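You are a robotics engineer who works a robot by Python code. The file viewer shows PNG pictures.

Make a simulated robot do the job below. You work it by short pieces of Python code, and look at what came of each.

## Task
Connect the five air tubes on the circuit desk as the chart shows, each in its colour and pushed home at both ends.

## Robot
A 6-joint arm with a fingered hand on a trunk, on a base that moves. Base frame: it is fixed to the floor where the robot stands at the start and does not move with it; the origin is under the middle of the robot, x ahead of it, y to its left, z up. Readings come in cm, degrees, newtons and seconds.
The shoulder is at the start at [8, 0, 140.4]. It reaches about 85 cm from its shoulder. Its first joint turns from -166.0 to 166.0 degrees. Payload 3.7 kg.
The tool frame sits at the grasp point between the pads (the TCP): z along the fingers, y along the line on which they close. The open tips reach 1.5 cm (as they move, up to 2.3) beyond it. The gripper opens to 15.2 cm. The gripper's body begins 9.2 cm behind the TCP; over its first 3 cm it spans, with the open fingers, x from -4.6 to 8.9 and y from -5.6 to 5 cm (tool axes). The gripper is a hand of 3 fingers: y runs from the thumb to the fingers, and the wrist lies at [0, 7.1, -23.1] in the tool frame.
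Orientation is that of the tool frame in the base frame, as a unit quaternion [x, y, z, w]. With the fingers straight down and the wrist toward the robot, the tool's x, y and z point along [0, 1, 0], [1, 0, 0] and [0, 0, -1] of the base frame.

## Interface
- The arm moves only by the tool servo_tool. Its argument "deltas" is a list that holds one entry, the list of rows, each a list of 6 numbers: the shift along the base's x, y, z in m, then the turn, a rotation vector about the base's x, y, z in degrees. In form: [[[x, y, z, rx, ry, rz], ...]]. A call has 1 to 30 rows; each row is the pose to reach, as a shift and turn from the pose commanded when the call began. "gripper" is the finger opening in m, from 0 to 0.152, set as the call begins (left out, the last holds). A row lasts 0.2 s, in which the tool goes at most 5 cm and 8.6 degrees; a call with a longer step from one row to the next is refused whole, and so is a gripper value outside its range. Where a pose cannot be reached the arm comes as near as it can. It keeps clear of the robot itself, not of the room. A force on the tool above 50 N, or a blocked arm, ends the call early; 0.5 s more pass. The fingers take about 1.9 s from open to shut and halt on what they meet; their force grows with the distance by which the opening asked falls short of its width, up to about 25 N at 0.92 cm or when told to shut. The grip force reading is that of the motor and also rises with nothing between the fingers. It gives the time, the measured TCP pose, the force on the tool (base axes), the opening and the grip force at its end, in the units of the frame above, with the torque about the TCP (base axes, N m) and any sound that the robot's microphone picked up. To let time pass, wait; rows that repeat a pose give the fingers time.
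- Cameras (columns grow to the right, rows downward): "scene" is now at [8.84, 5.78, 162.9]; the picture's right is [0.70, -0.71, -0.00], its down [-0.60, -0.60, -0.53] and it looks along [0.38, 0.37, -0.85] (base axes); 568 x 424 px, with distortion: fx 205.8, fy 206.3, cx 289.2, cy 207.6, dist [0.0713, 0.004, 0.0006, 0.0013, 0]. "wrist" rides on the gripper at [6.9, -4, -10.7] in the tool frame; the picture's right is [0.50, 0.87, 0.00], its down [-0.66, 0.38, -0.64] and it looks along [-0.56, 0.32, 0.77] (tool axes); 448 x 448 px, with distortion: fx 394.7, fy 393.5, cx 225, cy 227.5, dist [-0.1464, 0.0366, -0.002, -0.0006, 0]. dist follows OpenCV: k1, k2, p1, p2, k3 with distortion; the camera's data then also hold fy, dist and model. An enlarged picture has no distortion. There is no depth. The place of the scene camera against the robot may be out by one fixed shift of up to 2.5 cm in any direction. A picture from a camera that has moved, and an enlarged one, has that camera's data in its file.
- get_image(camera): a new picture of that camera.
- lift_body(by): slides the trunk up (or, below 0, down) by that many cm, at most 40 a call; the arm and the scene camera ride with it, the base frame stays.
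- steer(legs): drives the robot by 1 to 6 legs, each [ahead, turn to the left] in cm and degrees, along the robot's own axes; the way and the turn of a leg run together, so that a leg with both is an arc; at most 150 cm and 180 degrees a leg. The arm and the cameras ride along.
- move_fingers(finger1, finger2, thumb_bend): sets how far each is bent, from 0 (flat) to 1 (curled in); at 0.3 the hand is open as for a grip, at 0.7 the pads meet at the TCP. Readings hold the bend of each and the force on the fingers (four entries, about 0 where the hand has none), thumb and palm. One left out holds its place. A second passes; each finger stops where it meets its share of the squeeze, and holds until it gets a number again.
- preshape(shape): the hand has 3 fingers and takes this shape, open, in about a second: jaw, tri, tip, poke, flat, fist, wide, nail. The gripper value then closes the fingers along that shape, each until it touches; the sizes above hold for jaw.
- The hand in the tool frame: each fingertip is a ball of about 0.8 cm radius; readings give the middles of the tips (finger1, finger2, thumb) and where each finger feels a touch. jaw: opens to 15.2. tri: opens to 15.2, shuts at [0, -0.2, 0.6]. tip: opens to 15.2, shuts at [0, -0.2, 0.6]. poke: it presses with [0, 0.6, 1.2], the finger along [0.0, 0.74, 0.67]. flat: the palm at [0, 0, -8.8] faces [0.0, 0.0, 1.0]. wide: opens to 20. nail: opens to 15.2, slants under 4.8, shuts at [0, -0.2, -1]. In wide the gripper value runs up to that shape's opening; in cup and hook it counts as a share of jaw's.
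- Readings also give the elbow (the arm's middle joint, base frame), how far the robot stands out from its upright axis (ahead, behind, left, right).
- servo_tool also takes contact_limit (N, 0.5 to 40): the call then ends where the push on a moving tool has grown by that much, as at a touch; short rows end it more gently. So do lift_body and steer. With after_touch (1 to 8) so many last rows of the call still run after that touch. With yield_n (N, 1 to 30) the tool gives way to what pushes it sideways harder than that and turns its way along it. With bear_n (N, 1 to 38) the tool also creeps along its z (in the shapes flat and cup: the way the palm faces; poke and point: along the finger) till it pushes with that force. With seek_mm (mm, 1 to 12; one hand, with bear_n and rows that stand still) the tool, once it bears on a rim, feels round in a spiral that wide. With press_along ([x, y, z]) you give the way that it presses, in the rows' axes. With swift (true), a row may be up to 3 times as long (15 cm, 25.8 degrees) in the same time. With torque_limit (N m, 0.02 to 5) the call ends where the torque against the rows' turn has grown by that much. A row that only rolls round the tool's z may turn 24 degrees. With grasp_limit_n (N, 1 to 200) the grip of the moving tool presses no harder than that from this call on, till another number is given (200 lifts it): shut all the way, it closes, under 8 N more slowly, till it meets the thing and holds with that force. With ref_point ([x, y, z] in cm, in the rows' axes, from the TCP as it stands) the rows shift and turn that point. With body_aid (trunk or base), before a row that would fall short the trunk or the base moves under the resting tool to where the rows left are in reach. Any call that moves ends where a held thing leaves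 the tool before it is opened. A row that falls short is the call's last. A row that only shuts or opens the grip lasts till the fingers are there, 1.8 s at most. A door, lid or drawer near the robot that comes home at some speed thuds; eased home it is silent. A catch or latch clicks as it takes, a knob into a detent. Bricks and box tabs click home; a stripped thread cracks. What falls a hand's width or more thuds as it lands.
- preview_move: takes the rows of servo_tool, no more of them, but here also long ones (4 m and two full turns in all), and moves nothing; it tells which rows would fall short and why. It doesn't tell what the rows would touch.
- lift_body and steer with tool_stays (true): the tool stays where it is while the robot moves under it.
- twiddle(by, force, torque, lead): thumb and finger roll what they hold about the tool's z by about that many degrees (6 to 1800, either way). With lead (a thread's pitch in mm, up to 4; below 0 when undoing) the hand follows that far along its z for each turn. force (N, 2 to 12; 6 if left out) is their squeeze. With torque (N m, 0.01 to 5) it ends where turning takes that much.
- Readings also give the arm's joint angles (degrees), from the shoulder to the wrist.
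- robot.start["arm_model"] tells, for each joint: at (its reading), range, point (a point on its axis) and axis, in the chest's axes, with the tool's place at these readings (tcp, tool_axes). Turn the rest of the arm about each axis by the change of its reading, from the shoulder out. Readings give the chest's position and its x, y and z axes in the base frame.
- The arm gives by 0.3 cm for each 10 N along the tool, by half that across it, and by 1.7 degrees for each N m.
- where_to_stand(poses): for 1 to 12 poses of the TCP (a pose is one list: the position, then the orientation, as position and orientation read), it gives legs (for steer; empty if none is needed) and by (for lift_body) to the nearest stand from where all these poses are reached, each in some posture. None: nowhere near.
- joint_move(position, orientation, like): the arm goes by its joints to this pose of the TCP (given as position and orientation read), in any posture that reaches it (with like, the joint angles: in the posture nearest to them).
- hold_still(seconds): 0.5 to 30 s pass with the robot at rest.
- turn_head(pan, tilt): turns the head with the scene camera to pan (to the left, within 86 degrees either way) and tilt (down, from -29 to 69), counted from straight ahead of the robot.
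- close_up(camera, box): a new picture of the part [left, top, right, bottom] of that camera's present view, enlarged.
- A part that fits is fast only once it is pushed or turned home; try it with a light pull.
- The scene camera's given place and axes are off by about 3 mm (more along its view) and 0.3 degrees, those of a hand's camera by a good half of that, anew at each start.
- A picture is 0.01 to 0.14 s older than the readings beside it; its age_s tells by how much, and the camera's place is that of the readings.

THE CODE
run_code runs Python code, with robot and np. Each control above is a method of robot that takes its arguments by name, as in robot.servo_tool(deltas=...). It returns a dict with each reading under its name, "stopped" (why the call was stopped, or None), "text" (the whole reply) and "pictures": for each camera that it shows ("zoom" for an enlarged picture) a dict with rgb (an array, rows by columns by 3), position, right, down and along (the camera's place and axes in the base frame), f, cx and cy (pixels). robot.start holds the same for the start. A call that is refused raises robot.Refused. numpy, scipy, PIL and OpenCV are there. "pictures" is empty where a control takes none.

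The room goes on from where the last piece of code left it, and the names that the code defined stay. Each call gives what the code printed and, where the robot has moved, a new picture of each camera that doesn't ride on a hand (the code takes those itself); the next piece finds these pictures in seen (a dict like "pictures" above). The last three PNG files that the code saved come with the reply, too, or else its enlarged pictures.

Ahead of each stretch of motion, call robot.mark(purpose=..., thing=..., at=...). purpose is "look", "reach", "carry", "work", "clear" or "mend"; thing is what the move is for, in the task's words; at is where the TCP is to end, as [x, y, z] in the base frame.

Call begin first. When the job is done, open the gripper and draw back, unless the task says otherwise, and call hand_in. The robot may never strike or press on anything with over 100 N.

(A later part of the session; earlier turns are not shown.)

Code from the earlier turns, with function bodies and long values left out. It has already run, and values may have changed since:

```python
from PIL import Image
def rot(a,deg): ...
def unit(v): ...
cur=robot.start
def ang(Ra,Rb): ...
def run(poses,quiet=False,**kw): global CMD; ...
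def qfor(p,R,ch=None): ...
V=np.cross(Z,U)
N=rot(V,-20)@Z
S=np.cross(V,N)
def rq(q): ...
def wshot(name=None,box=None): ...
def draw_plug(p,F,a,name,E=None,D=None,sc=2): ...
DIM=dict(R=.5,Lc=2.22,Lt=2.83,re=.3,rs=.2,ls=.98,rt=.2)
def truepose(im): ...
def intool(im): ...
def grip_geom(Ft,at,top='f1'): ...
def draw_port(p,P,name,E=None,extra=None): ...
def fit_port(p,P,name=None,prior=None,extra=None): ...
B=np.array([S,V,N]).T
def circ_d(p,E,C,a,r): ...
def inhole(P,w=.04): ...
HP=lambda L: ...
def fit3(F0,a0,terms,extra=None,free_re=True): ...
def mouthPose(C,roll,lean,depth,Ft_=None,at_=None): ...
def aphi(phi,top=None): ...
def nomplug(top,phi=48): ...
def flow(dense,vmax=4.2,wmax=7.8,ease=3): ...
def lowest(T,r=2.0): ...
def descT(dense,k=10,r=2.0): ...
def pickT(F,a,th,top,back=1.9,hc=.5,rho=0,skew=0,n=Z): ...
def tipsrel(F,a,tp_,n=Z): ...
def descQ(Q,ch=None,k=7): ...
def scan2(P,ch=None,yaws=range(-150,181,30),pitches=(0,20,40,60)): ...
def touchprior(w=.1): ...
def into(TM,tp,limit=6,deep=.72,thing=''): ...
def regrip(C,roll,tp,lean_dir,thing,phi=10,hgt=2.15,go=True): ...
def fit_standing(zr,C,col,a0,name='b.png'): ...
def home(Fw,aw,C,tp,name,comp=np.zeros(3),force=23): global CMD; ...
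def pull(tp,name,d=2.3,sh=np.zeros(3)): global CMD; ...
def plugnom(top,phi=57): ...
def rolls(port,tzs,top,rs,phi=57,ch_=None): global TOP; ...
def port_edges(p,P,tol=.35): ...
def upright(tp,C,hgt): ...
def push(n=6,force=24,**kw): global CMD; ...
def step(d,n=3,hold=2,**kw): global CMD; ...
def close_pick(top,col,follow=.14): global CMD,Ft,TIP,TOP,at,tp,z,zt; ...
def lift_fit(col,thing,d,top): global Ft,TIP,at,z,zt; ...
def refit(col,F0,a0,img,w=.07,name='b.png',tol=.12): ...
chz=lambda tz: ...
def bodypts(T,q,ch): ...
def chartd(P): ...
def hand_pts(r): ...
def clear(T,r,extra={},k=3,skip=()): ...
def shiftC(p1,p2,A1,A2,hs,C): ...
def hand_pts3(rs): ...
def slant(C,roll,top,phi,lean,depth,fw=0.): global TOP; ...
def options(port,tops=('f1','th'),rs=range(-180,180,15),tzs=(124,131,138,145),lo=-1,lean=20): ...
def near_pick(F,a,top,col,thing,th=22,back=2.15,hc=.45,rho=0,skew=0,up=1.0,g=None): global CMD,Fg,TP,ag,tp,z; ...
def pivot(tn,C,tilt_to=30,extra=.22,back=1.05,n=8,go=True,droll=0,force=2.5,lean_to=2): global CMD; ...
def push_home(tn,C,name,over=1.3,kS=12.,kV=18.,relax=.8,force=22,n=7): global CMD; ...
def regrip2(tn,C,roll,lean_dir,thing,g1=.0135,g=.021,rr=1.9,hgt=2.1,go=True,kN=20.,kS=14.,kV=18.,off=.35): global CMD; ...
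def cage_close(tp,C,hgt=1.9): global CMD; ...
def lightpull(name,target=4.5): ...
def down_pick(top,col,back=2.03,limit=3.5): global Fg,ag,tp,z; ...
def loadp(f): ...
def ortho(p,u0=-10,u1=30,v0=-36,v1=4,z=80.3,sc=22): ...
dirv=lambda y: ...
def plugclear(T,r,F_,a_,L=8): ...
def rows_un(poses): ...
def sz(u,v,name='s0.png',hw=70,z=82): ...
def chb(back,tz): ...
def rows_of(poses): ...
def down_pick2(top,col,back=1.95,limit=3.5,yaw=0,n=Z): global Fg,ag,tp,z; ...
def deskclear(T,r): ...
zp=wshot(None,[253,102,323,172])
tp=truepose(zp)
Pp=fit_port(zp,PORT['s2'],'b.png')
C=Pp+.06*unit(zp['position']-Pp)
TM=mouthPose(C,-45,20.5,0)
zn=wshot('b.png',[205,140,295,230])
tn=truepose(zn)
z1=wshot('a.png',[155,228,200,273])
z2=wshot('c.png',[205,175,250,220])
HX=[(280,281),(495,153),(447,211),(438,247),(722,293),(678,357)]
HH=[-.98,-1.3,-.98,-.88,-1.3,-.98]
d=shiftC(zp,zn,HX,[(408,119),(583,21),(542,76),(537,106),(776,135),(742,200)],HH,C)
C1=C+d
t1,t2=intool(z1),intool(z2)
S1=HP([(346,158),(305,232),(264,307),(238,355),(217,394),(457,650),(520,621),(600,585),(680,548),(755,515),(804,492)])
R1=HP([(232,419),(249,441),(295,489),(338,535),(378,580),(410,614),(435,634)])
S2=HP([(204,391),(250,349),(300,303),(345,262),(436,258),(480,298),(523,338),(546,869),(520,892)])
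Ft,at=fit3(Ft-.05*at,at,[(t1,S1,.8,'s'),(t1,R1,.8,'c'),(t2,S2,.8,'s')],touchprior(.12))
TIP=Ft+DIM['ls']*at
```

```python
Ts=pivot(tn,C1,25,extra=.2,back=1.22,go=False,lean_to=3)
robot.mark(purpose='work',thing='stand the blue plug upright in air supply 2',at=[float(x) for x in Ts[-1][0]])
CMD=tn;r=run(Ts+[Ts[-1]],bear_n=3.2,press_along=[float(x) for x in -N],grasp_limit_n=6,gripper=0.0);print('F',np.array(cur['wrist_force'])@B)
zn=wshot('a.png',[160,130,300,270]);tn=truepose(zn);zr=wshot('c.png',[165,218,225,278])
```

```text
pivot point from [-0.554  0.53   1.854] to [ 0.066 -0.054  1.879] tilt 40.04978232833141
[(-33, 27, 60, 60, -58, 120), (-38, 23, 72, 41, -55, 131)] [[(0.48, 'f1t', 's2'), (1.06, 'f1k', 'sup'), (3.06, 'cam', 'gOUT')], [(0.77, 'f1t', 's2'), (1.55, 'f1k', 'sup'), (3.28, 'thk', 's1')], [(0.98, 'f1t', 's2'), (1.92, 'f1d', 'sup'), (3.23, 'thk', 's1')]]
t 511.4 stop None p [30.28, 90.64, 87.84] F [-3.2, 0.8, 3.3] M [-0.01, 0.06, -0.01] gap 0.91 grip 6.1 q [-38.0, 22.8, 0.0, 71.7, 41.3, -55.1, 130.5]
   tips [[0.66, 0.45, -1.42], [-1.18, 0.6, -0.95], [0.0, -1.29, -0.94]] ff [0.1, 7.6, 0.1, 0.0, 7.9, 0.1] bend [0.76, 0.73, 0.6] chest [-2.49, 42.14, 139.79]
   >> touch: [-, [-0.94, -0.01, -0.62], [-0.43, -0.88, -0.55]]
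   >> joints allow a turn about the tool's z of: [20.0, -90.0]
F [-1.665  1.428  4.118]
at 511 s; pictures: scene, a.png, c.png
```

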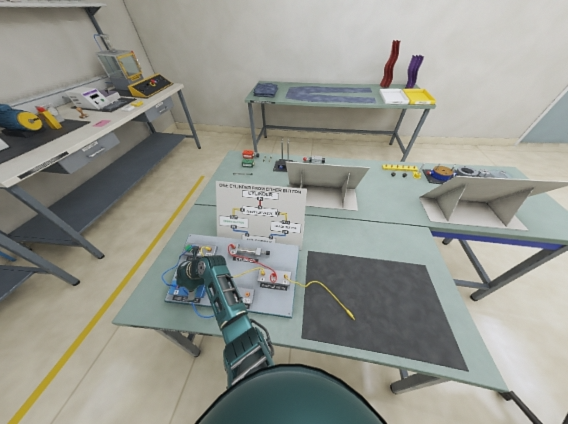

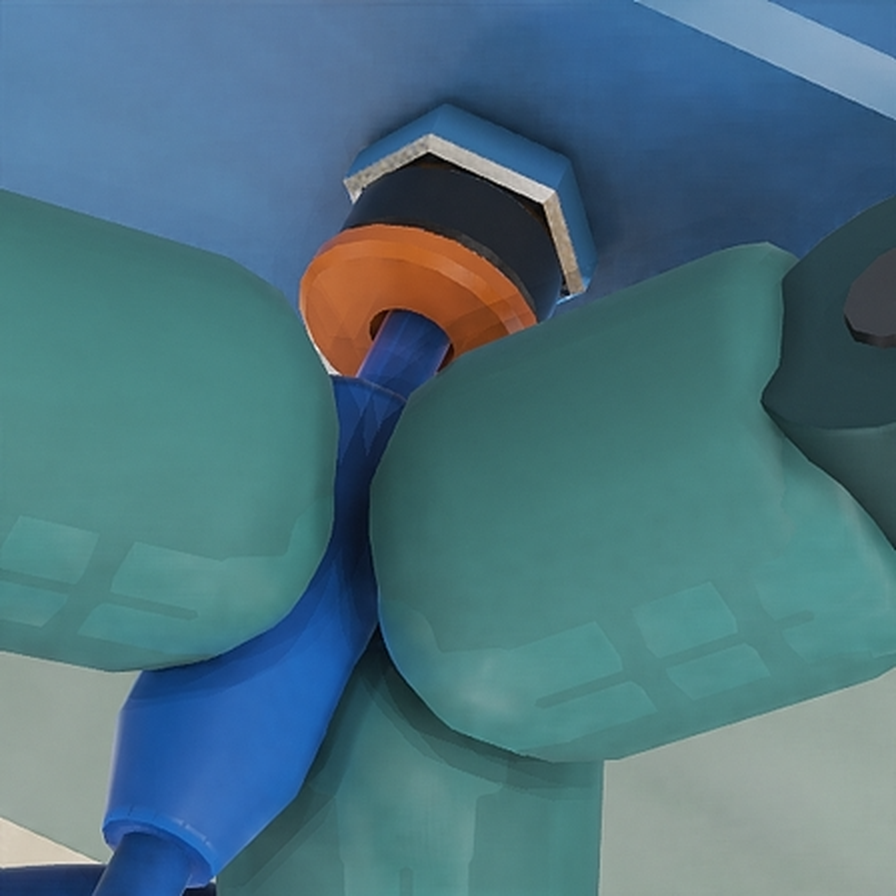

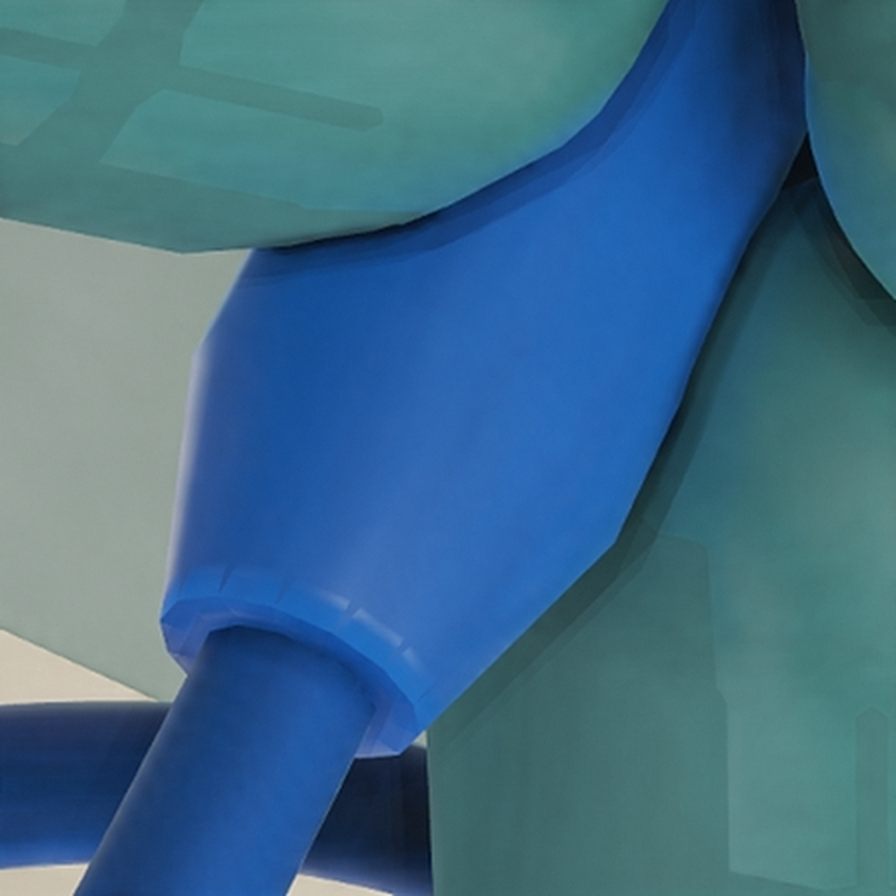

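```python
HX2=HX+[(649,379),(719,564)];HH2=HH+[-.88,-.98]
d=shiftC(zp,zn,HX2,[(343,180),(445,103),(431,133),(429,153),(568,158),(555,191),(541,204),(585,292)],HH2,C);C2=C+d
S1=HP([(251,251),(224,300),(197,352),(180,485),(161,620),(168,650),(187,672),(355,757),(400,755),(428,730),(520,638),(617,542),(655,462),(690,382),(740,265)])
R1=HP([(161,620),(179,602),(214,597),(266,604),(325,630),(377,666),(411,703),(418,736),(400,755),(355,757),(187,672),(168,650)])
e_=rot(N,-45)@S
F,a=fit3(C2+.7*N,unit(-N+.08*e_),[(zr,S1,1.,'s'),(zr,R1,1.5,'c')],lambda F_,a_:inhole(C2,.04)(F_,a_))
print('tip',(F+a*DIM['ls']-C2)@B,'axis',a@B);draw_plug(zn,F,a,'b.png')
Ft,at=tn[1].T@(F-tn[0]),tn[1].T@a;grip_geom(Ft,at)
if -a@N>np.cos(np.radians(6)):
    robot.mark(purpose='work',thing='start the blue plug into air supply 2',at=[float(x) for x in tn[0]-.25*N])
    r=push(8,9.5,grasp_limit_n=10)
    zn=wshot('a.png',[160,130,300,270]);tn2=truepose(zn);zr=wshot('c.png',[165,218,225,278]);print((tn2[0]-tn[0])@B)
```

```text
[ 0.   0.2  0.1  0.4 -0.3 -0.  -0.3 -1.2  0.1  0.4  0.1  0.1  0.4 -0.1 -0.1 -0.1 -0.  -0.1 -0.5 -0.  -0.   0.2  1.  -0.2 -0.7  1.   0.1] shift [-0.051  0.129  0.027]
[-0.8 -0.4  0.9 -0.1  0.3  0.4 -0.6 -0.5  0.8 -0.2 -0.8  1.2  1.2 -0.1 -2.6  0.1 -0.3 -0.2  0.7  0.2 -0.2 -0.1 -0.2  0.3 -0.  -0.5  0.1 -0.  -0.2 -0.2 -0.2] sd [0.021 0.036 0.011 0.013 0.004]
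tip [-0.006 -0.01  -0.262] axis [ 0.027 -0.005 -1.   ]
plug in tool [-0.089 -0.274  0.358] [0.409 0.181 0.894] phi 26.6 lat -0.19 yaw -2.7
   f1 (fwd,lat,up) [-1.153  0.157  1.701]
   f2 (fwd,lat,up) [-1.458  1.231  0.157]
   th (fwd,lat,up) [-1.309 -0.992  0.169]
   touch f2 [-1.175  0.601 -0.092]
   touch th [-1.061 -0.403 -0.141]
t 513.5 stop None p [30.35, 90.75, 87.58] F [-4.7, 0.5, 7.1] M [0.02, 0.06, 0.01] gap 0.82 grip 10.1 q [-37.9, 23.2, 0.0, 70.4, 42.1, -54.5, 129.5]
   tips [[0.46, 0.38, -1.51], [-1.18, 0.6, -0.95], [0.0, -1.29, -0.94]] ff [0.0, 12.0, 0.0, 0.1, 11.8, 0.0] bend [0.77, 0.74, 0.6] chest [-2.52, 42.03, 139.64]
   >> mean force: [-4.38, 0.86, 5.76]
   >> touch: [-, [-0.84, -0.01, -0.59], [-0.38, -0.84, -0.58]]
   >> joints allow a turn about the tool's z of: [20.0, -80.0]
F [-1.803  1.436  8.212] heard None
[-0.041 -0.035 -0.415]
at 514 s; pictures: scene, b.png, a.png, c.png
```

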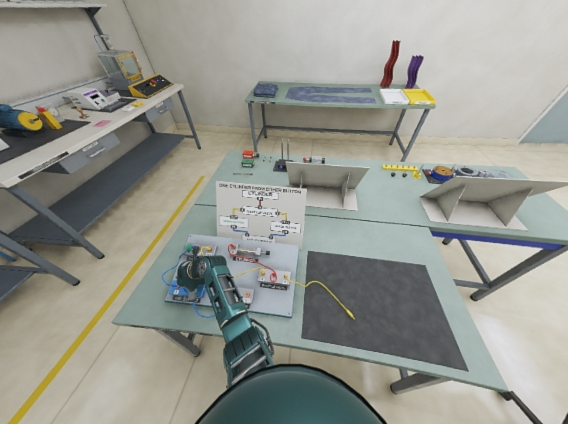

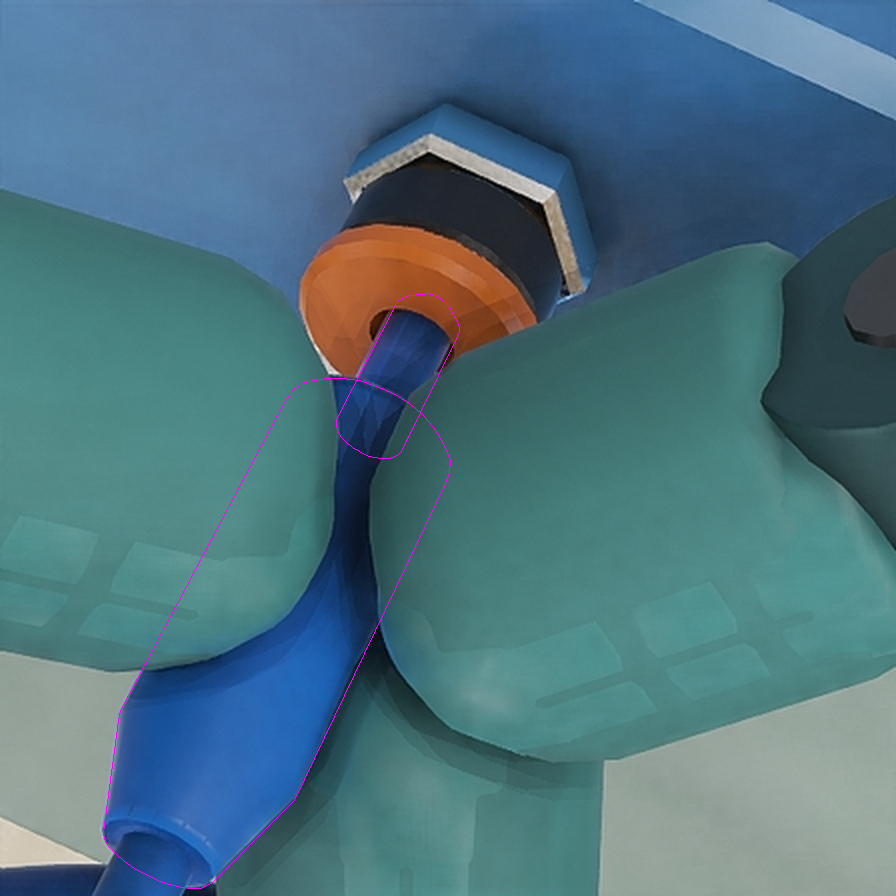

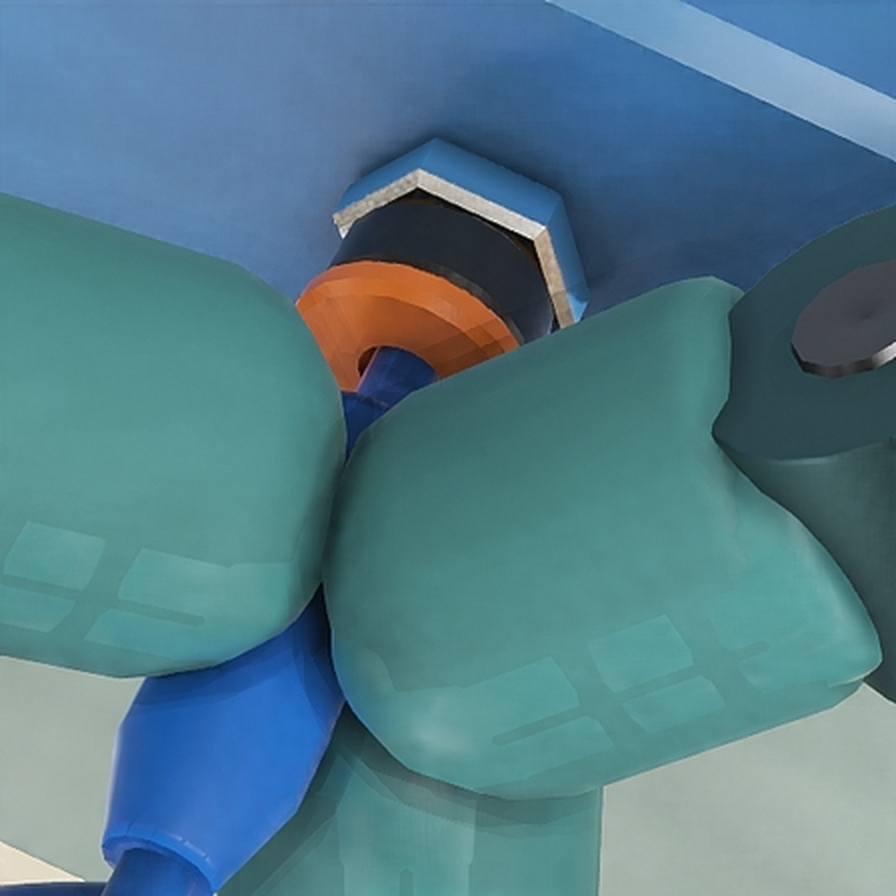

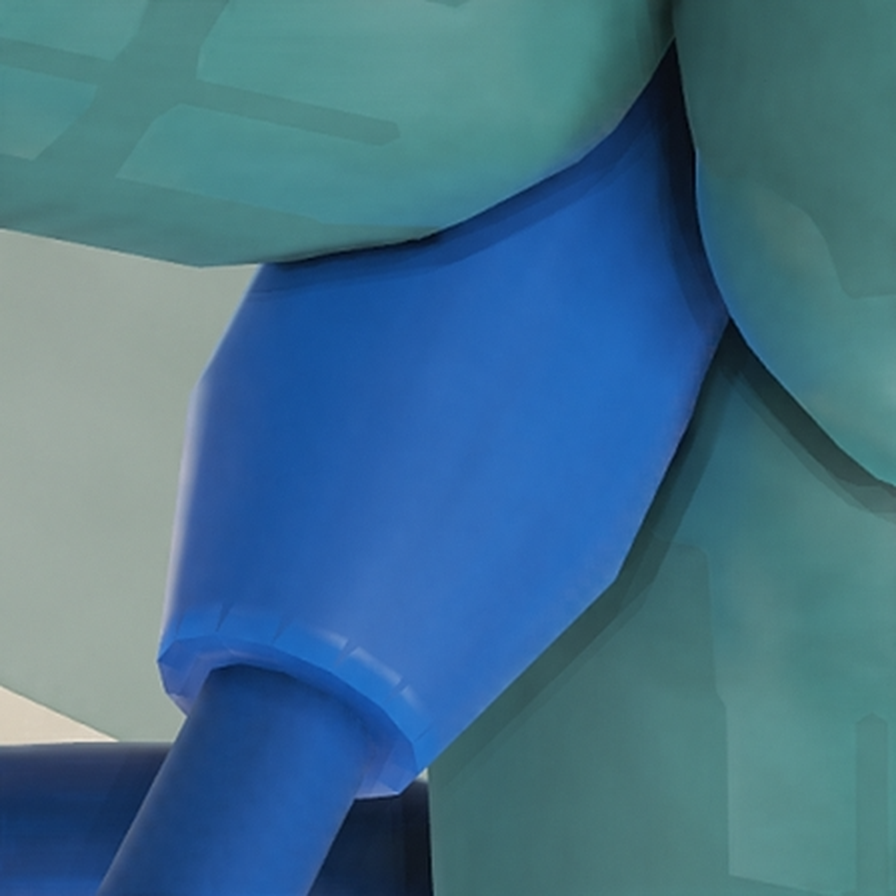

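```python
import inspect
tn=tn2
C2=C+shiftC(zp,zn,HX2[:7],[(332,215),(435,138),(420,168),(418,188),(559,193),(545,227),(531,240)],HH2[:7],C)
print(C2)
ld=unit(-S+.5*V)
regrip2(tn,C2,-45,ld,'blue plug in air supply 2',off=.25,go=False)
Image.fromarray(zn['rgb']).resize((896,896),Image.LANCZOS).save('a.png')
draw_port(zn,C2,'b.png')
print(cur['wrist_force'],cur.get('joints'))
```

```text
[-0.2 -0.5 -0.1 -0.1 -0.2  0.2 -0.2 -0.9  0.1  0.7  0.3  0.3  0.5  0.1 -0.2 -0.2 -0.5 -0.1 -0.   0.3  1.  -0.4  0.4 -0.9] shift [-0.07   0.06  -0.092]
[30.478 91.172 86.902]
9 rows; qmin [-53.  21.  70.   1. -55. 129.] qmax [-38.  23.  77.  42. -49. 153.] end [-53.  21.  76.   1. -49. 153.] maxstep 10.2
[[(0.7, 'f1t', 's2'), (1.43, 'f1d', 'sup')], [(1.13, 'f1t', 's2'), (2.09, 'f1d', 'sup')]] [[(1.37, 'f1t', 's2'), (1.49, 'thk', 's1')], [(0.89, 'thl', 's1'), (1.45, 'f1t', 's2')]]
[-4.7, 0.5, 7.1] None
at 514 s; pictures: a.png, b.png
```

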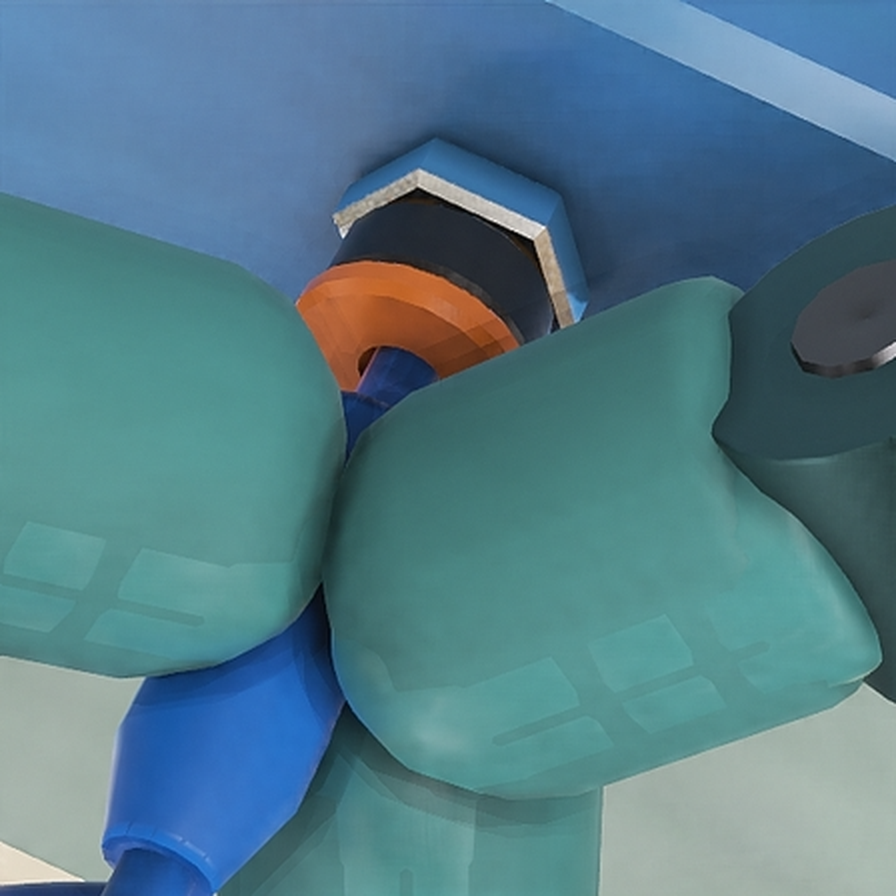

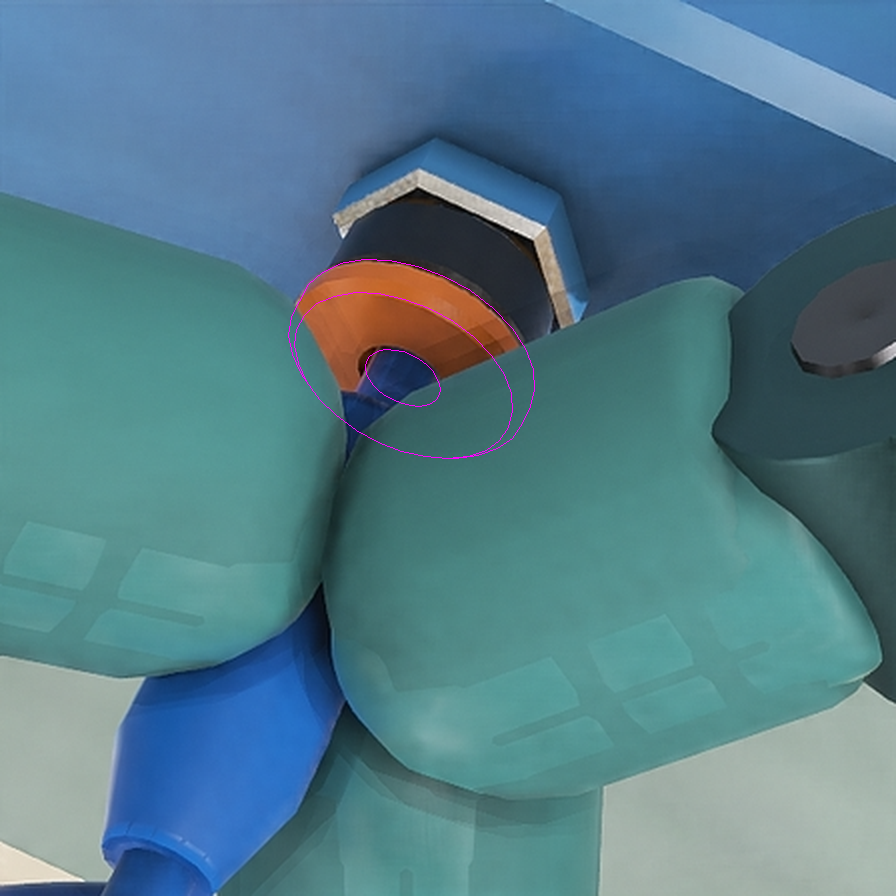

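```python
r=regrip2(tn,C2,-45,ld,'blue plug in air supply 2',off=.25)
zc=wshot('a.png',[170,120,300,290]); tp=truepose(zc); C3=fit_port(zc,C2,'c.png',prior=.15)
print(cur['wrist_force'],cur.get('heard'))
```

```text
9 rows; qmin [-53.  21.  70.   1. -55. 129.] qmax [-38.  23.  77.  42. -49. 153.] end [-53.  21.  76.   1. -49. 153.] maxstep 10.2
[[(0.7, 'f1t', 's2'), (1.43, 'f1d', 'sup')], [(1.13, 'f1t', 's2'), (2.09, 'f1d', 'sup')]] [[(1.37, 'f1t', 's2'), (1.49, 'thk', 's1')], [(0.89, 'thl', 's1'), (1.45, 'f1t', 's2')]]
t 515.0 stop None p [30.18, 90.76, 87.89] F [0.4, 0.2, 0.2] M [0.0, 0.01, 0.04] gap 1.24 grip 0.1 q [-44.0, 20.8, 0.0, 76.9, 24.8, -52.1, 139.6]
   tips [[0.56, 0.42, -1.42], [-1.35, 0.71, -1.06], [0.0, -1.64, -0.94]] ff [0.0, 0.1, 0.0, 0.0, 0.3, 0.0] bend [0.77, 0.72, 0.58] chest [-2.44, 42.02, 139.75]
   >> joints allow a turn about the tool's z of: [20.0, -120.0]
t 516.2 stop None p [29.83, 91.04, 87.79] F [0.3, 0.0, 0.0] M [-0.01, 0.01, 0.01] gap 2.06 grip 0.0 q [-53.1, 20.9, 0.0, 76.3, -0.1, -48.9, 153.6]
   tips [[1.6, 0.86, -0.98], [-1.57, 0.89, -0.97], [-0.03, -1.87, -0.92]] ff [0.1, 0.0, 0.0, 0.0, 0.1, 0.1] bend [0.71, 0.71, 0.57] chest [-2.39, 42.0, 139.75]
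   >> joints allow a turn about the tool's z of: [10.0, -120.0]
port [30.382 91.128 86.848] moved [-0.096 -0.044 -0.054] n 178 rms 0.63 sd 0.046
[0.3, 0.0, 0.0] None
at 516 s; pictures: scene, a.png, c.png
```

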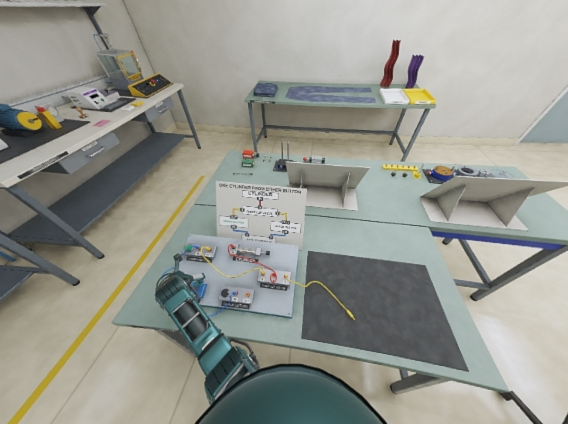

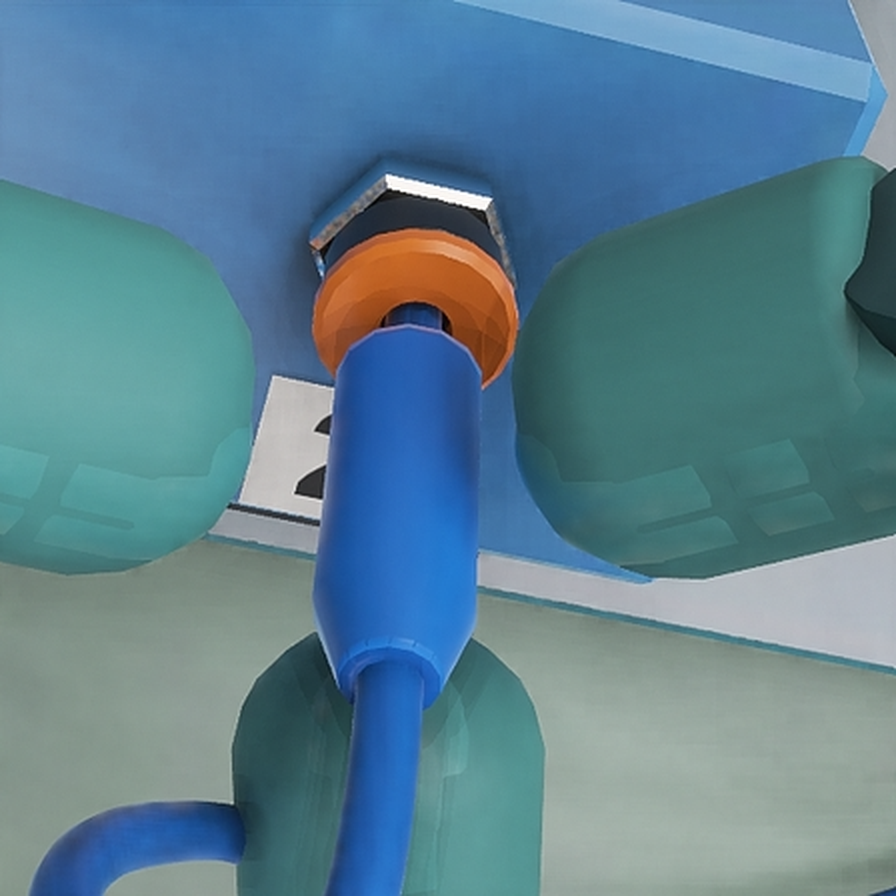

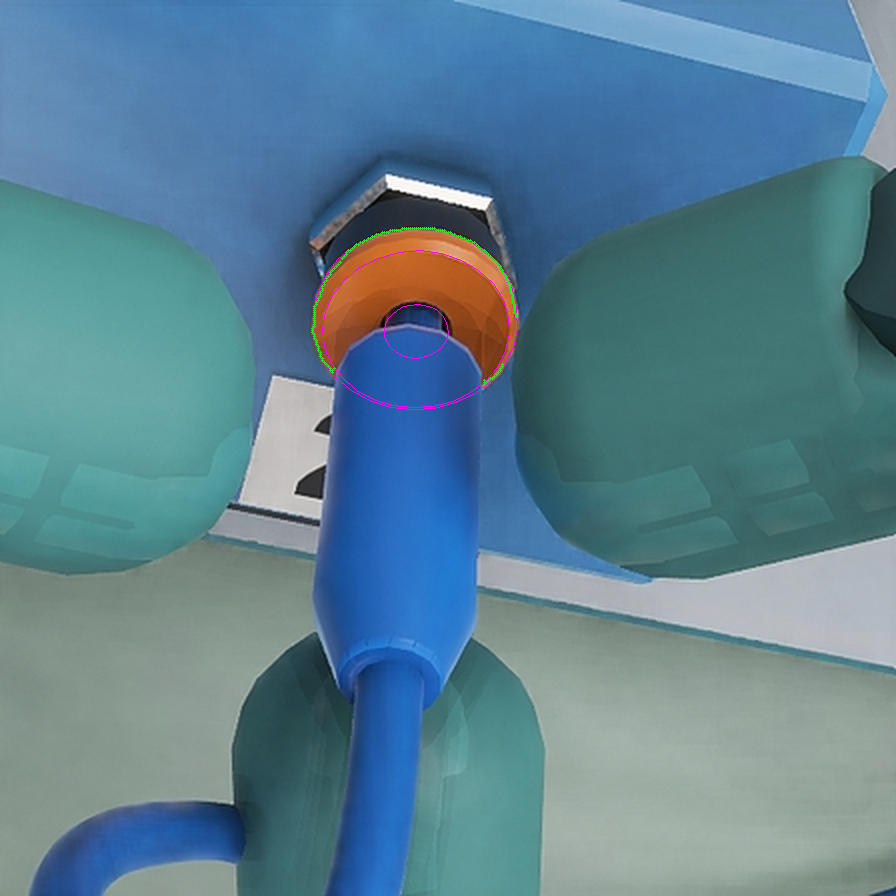

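```python
r=cage_close(tp,C3,hgt=1.85)
zs=wshot('a.png',[175,140,285,280]); t2=truepose(zs); zr=wshot('b.png',[188,220,246,278])
```

```text
t 517.5 stop None p [30.22, 90.91, 87.68] F [0.3, -0.4, 0.3] M [-0.03, -0.02, -0.01] gap 0.57 grip 17.7 q [-52.5, 20.8, 0.0, 75.8, 0.7, -48.0, 152.9]
   tips [[1.02, 0.55, -0.99], [-0.87, 0.54, -1.05], [0.07, -1.01, -1.01]] ff [14.1, 14.6, 0.0, 0.0, 16.5, 0.1] bend [0.74, 0.74, 0.91] chest [-2.39, 41.99, 139.74]
   >> touch: [[0.45, 0.29, -0.59], [-0.35, 0.05, -0.84], [-0.06, -0.47, -0.83]]
   >> joints allow a turn about the tool's z of: [10.0, -120.0]
F [ 0.303 -0.452  0.209]
at 518 s; pictures: scene, a.png, b.png
```

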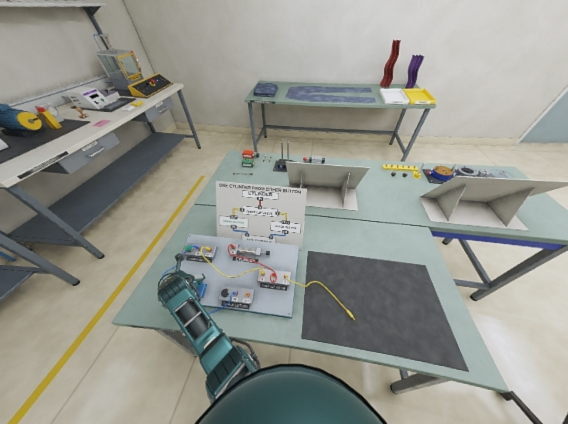

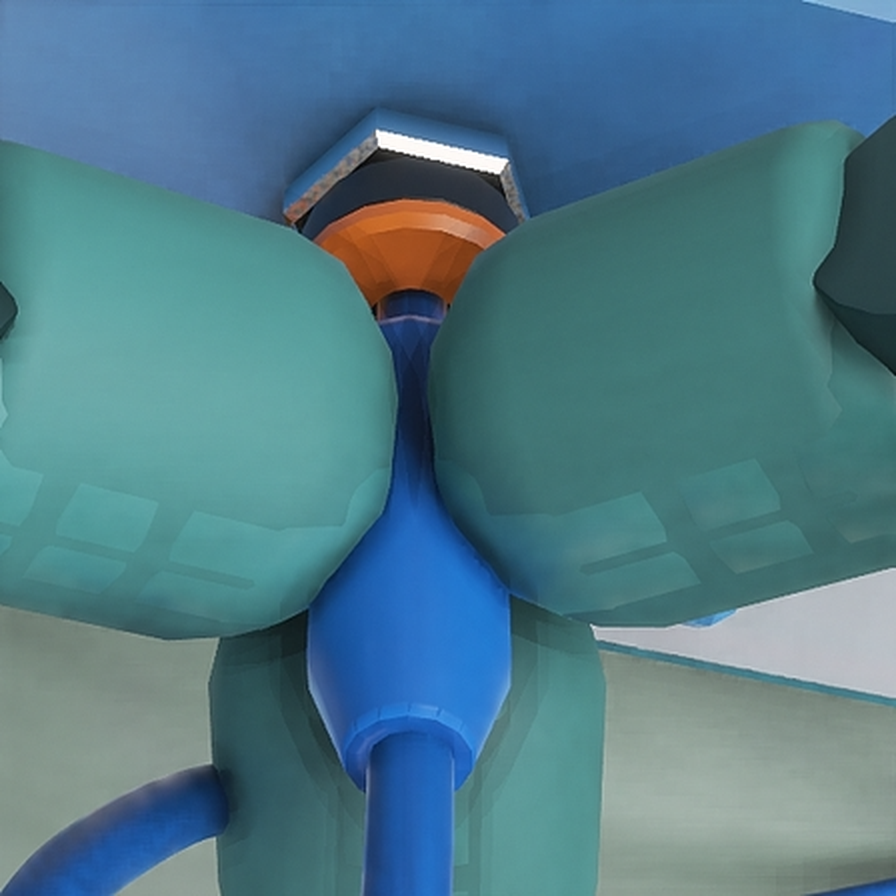

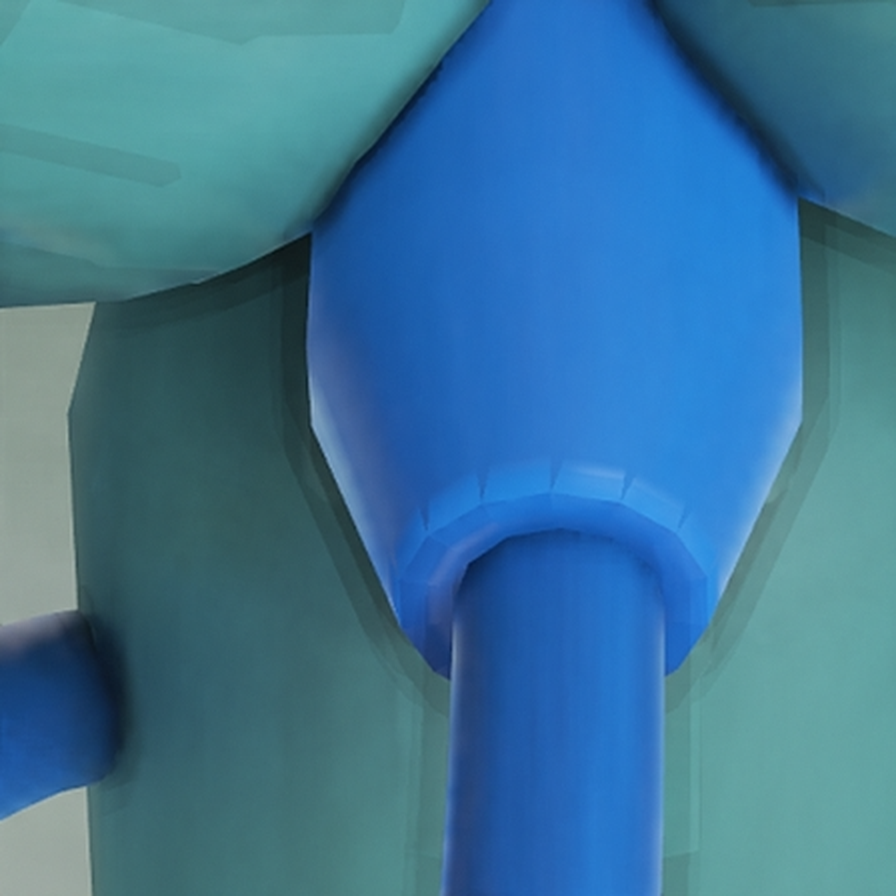

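```python
HXa=[(309,243),(385,158),(387,175),(387,191),(493,176),(494,197),(488,211)]
HXb=[(284,204),(374,109),(377,129),(377,148),(509,133),(511,160),(503,175)]
C5=C3+shiftC(zc,zs,HXa,HXb,[-1.3,-1.3,-.98,-.88,-1.3,-.98,-.88],C3)
S1=HP([(311,245),(308,330),(312,420),(345,495),(385,580),(435,670),(799,210),(802,330),(802,415),(765,500),(725,590),(682,668)])
R1=HP([(398,575),(425,530),(482,500),(552,492),(622,500),(680,532),(707,575)])
S2=HP([(390,319),(412,315),(434,318)])
a0=-N;F0=C5+.5*N
Fw,aw=fit3(F0,a0,[(zr,S1,.8,'s'),(zr,R1,.8,'c'),(zs,S2,1.,'s')],inhole(C5))
print('lean',ang(aw,-N),aw@B,'front',(Fw-C5)@B,'depth',-(Fw+DIM['ls']*aw-C5)@N)
draw_plug(zs,Fw,aw,'a.png',S2);draw_plug(zr,Fw,aw,'b.png',np.r_[S1,R1])
Ft=t2[1].T@(Fw-t2[0]);at=t2[1].T@aw;print(Ft,at)
```

```text
[-0.3  5.4  1.2 -0.3  0.3  0.8  0.3  1.3  0.1 -1.7 -1.  -2.  -0.6 -0.4  0.4 -0.4  0.1  0.2 -0.3 -0.   0.1 -0.3 -1.2  0.6] shift [-0.037 -0.132  0.089]
[  0.3  -0.5   0.5  -0.8  -2.4  -0.7   0.1  -1.2   1.1   0.2   0.3   1.3   1.7   2.8   0.6  -2.1  -0.4   0.2  -0.8  -7.1 -16.6  -5.7   0.5  -0.3  -0.4  -0. ] sd [0.047 0.037 0.011 0.007 0.003]
Traceback (most recent call last):
  File "code398", line 9, in <module>
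    print('lean',ang(aw,-N),aw@B,'front',(Fw-C5)@B,'depth',-(Fw+DIM['ls']*aw-C5)@N)
                 ~~~^^^^^^^
  File "code10", line 10, in ang
    def ang(Ra,Rb): return np.linalg.norm(rv(Ra@Rb.T))
                                          ~~^^^^^^^^^
  File "code10", line 9, in rv
    def rv(R): return np.degrees(Rot.from_matrix(R).as_rotvec())
                                 ~~~~~~~~~~~~~~~^^^
ValueError: Expected `matrix` to have shape (3, 3) or (N, 3, 3), got ()
at 518 s; pictures: none, as the robot has not moved
```

```python
C5=C3+shiftC(zc,zs,HXa[1:],HXb[1:],[-1.3,-.98,-.88,-1.3,-.98,-.88],C3)
ih=inhole(C5)
ex=lambda F_,a_:np.r_[ih(F_,a_),circ_d(zs,S2,F_,a_,DIM['R'])/1.5]
Fw,aw=fit3(F0,a0,[(zr,S1,.8,'s'),(zr,R1,.8,'c')],ex)
print('lean',np.degrees(np.arccos(-aw@N)),aw@B,'front',(Fw-C5)@B,'depth',-(Fw+DIM['ls']*aw-C5)@N)
draw_plug(zs,Fw,aw,'a.png',S2);draw_plug(zr,Fw,aw,'b.png',np.r_[S1,R1]);draw_port(zs,C5,'c.png')
Ft=t2[1].T@(Fw-t2[0]);at=t2[1].T@aw;print(Ft,at)
```

```text
[ 1.  -0.1  0.1  1.1 -0.   1.7  0.3 -1.3 -0.8 -1.6 -0.5  0.1 -0.3  0.2  0.3 -0.3 -0.1  0.2 -0.3 -1.1  1.2] shift [-0.004 -0.121  0.154]
[ 0.4 -0.5  1.  -0.5 -2.6 -1.  -0.7 -1.7  1.2  0.4  0.4  1.3  0.8  2.2  0.4 -2.  -0.2  0.4 -0.7  0.6 -0.5 -0.  -0.1 -0.2  0.5  0.3] sd [0.047 0.031 0.008 0.007 0.003]
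lean 1.0100781908883962 [ 0.018  0.001 -1.   ] front [-0.015 -0.006  0.597] depth 0.3618415891187401
[ 0.015 -0.069  0.171] [ 0.016 -0.006  1.   ]
at 518 s; pictures: a.png, b.png, c.png
```

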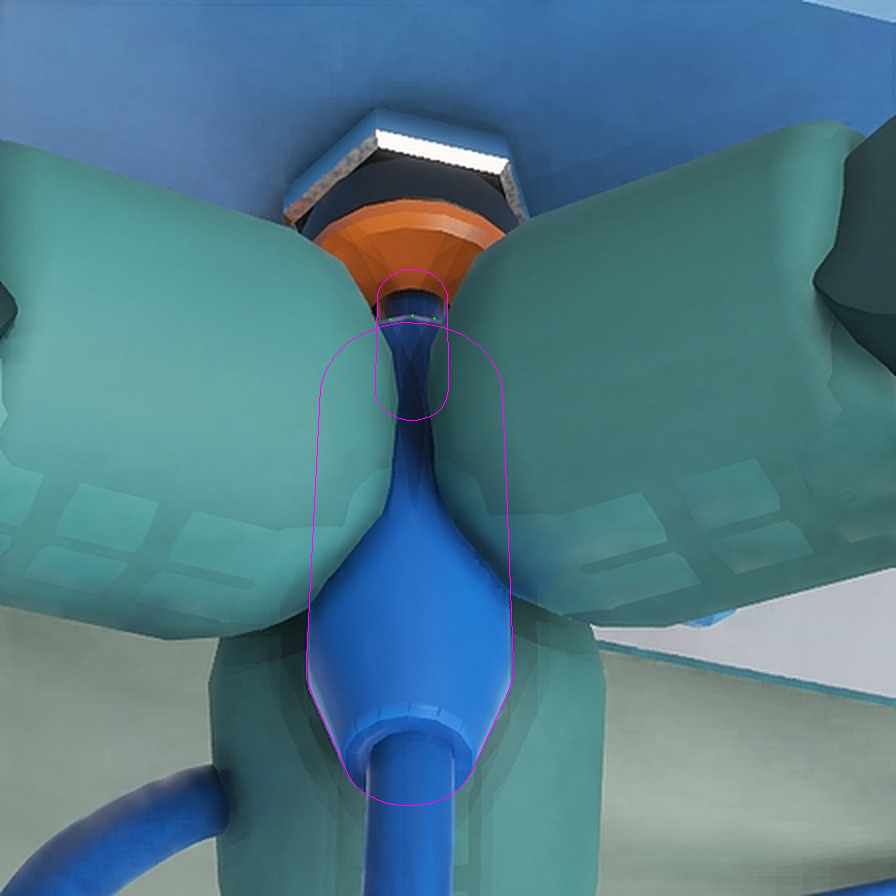

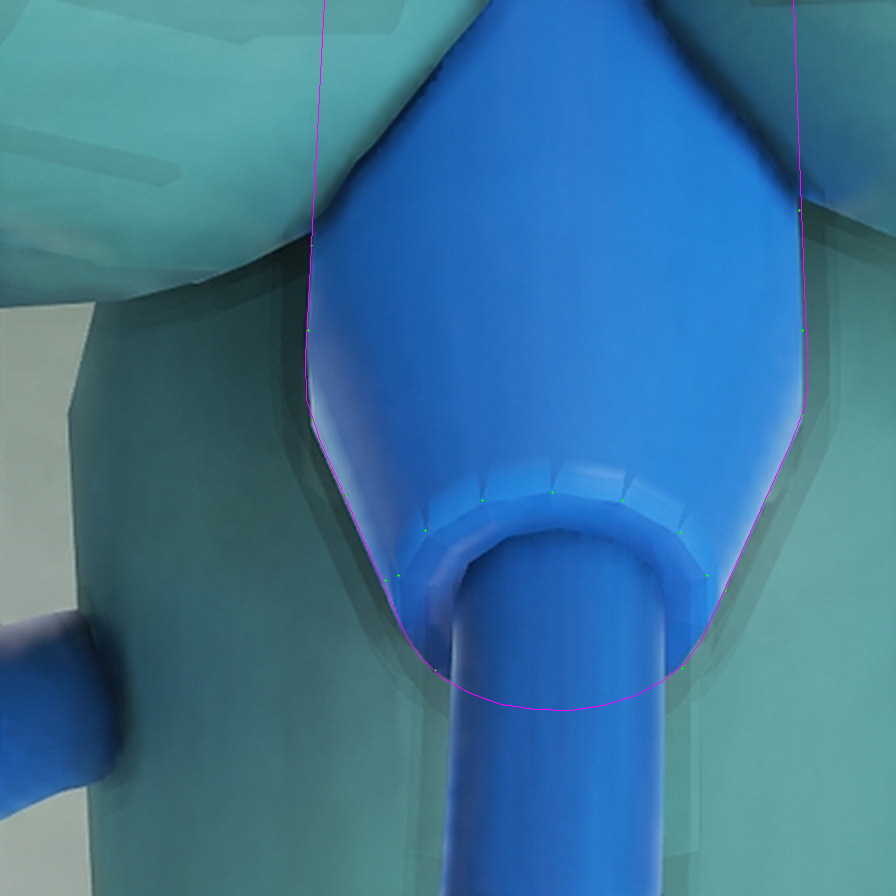

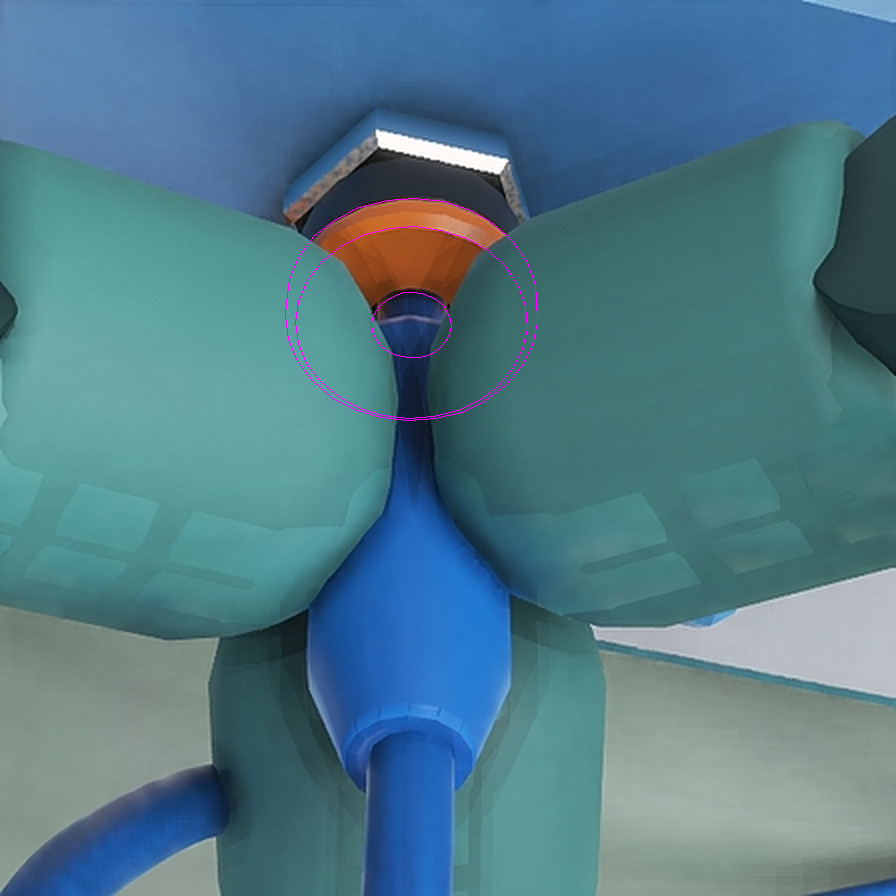

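```python
r=push_home(t2,C5,'blue plug in air supply 2',over=1.0,relax=.5,force=24)
z4=wshot('a.png',[175,140,285,280]); t4=truepose(z4); print((t4[0]-t2[0])@B); print(r['text'][-400:])
```

```text
turn [-0.032  1.01   0.   ] shift [ 0.013 -0.013 -0.   ]
t 519.1 stop None p [30.4, 91.04, 86.9] F [-8.7, -6.8, 20.8] M [-0.04, 0.02, 0.01] gap 0.66 grip 24.7 q [-51.5, 21.9, 0.0, 72.3, 3.1, -45.8, 151.0]
   tips [[1.01, 0.58, -1.1], [-0.98, 0.63, -1.14], [-0.01, -0.95, -1.11]] ff [25.8, 27.4, 0.0, 0.0, 28.7, 0.2] bend [0.74, 0.74, 0.91] chest [-2.75, 41.68, 139.69]
   >> mean force: [-7.46, -5.79, 15.93]
   >> touch: [[0.39, 0.34, -0.53], [-0.41, 0.17, -0.57], [-0.02, -0.46, -0.74]]
   >> joints allow a turn about the tool's z of: [10.0, -100.0]
   >> heard: snap
F [-2.181 -4.908 22.929] heard snap
[ 0.143  0.296 -0.885]
 72.3, 3.1, -45.8, 151.0]
elbow: [11.9, 58.52, 109.54]
joints allow a turn about the tool's z of: [10.0, -100.0]
trunk travel left (down, up): [-75.8, 8.2]
robot x, y, heading: [-2.53, 42.24, 14.1]
stands out: [49.7, 26.8, 46.4, 30.4]
chest position: [-2.75, 41.68, 139.69]
chest axes: [[0.97, 0.2431, 0.0039], [-0.2431, 0.97, 0.0026], [-0.0031, -0.0035, 1.0]]
head pan, tilt: [5.1, 45.0]
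heard: snap
at 519 s; pictures: scene, a.png
```

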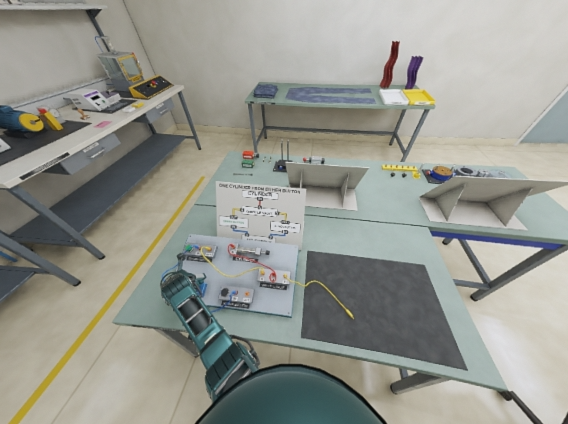

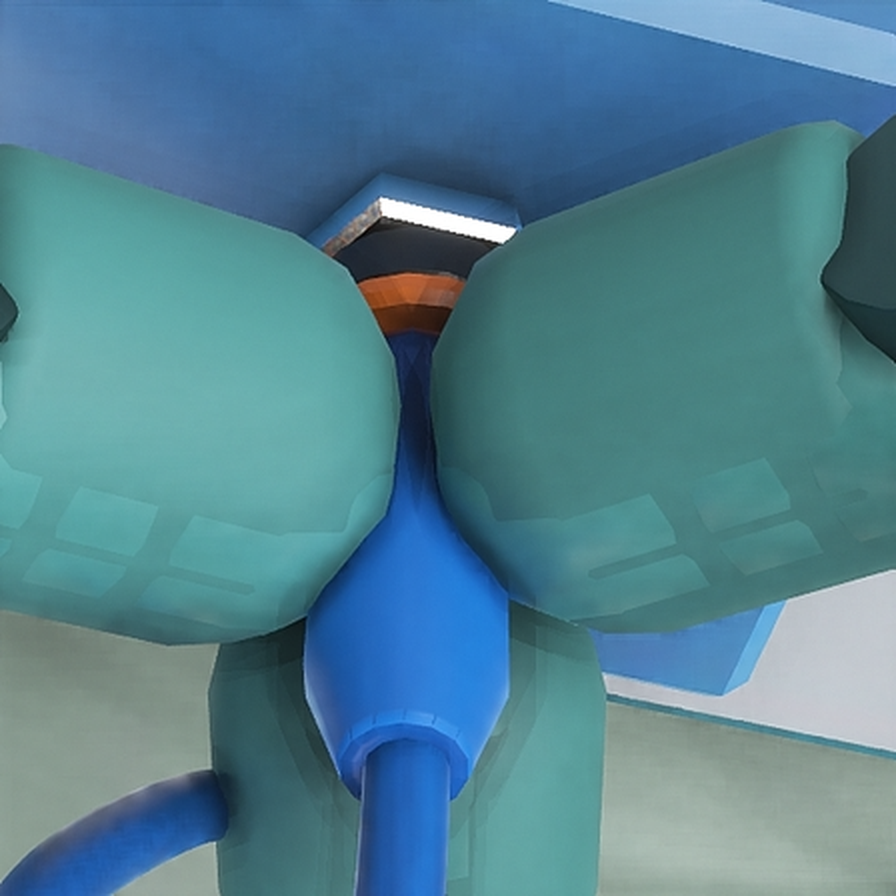

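```python
f1=lightpull('blue plug in air supply 2',target=4.7)
z5=wshot('a.png',[175,140,285,280]); t5=truepose(z5); print((t5[0]-t2[0])@B)
```

```text
F [-2.6 -1.5  7.3] now [-2.6 -1.5  7.3] stop None heard None
k 16.309656116693546
F [ 1.4 -0.1 -0.7] now [ 1.6 -0.5 -0.6] stop None heard None
F [ 2.6  0.3 -2.5] now [ 1.5 -0.4 -1.7] stop None heard None
[ 0.132  0.327 -0.484]
at 523 s; pictures: scene, a.png
```

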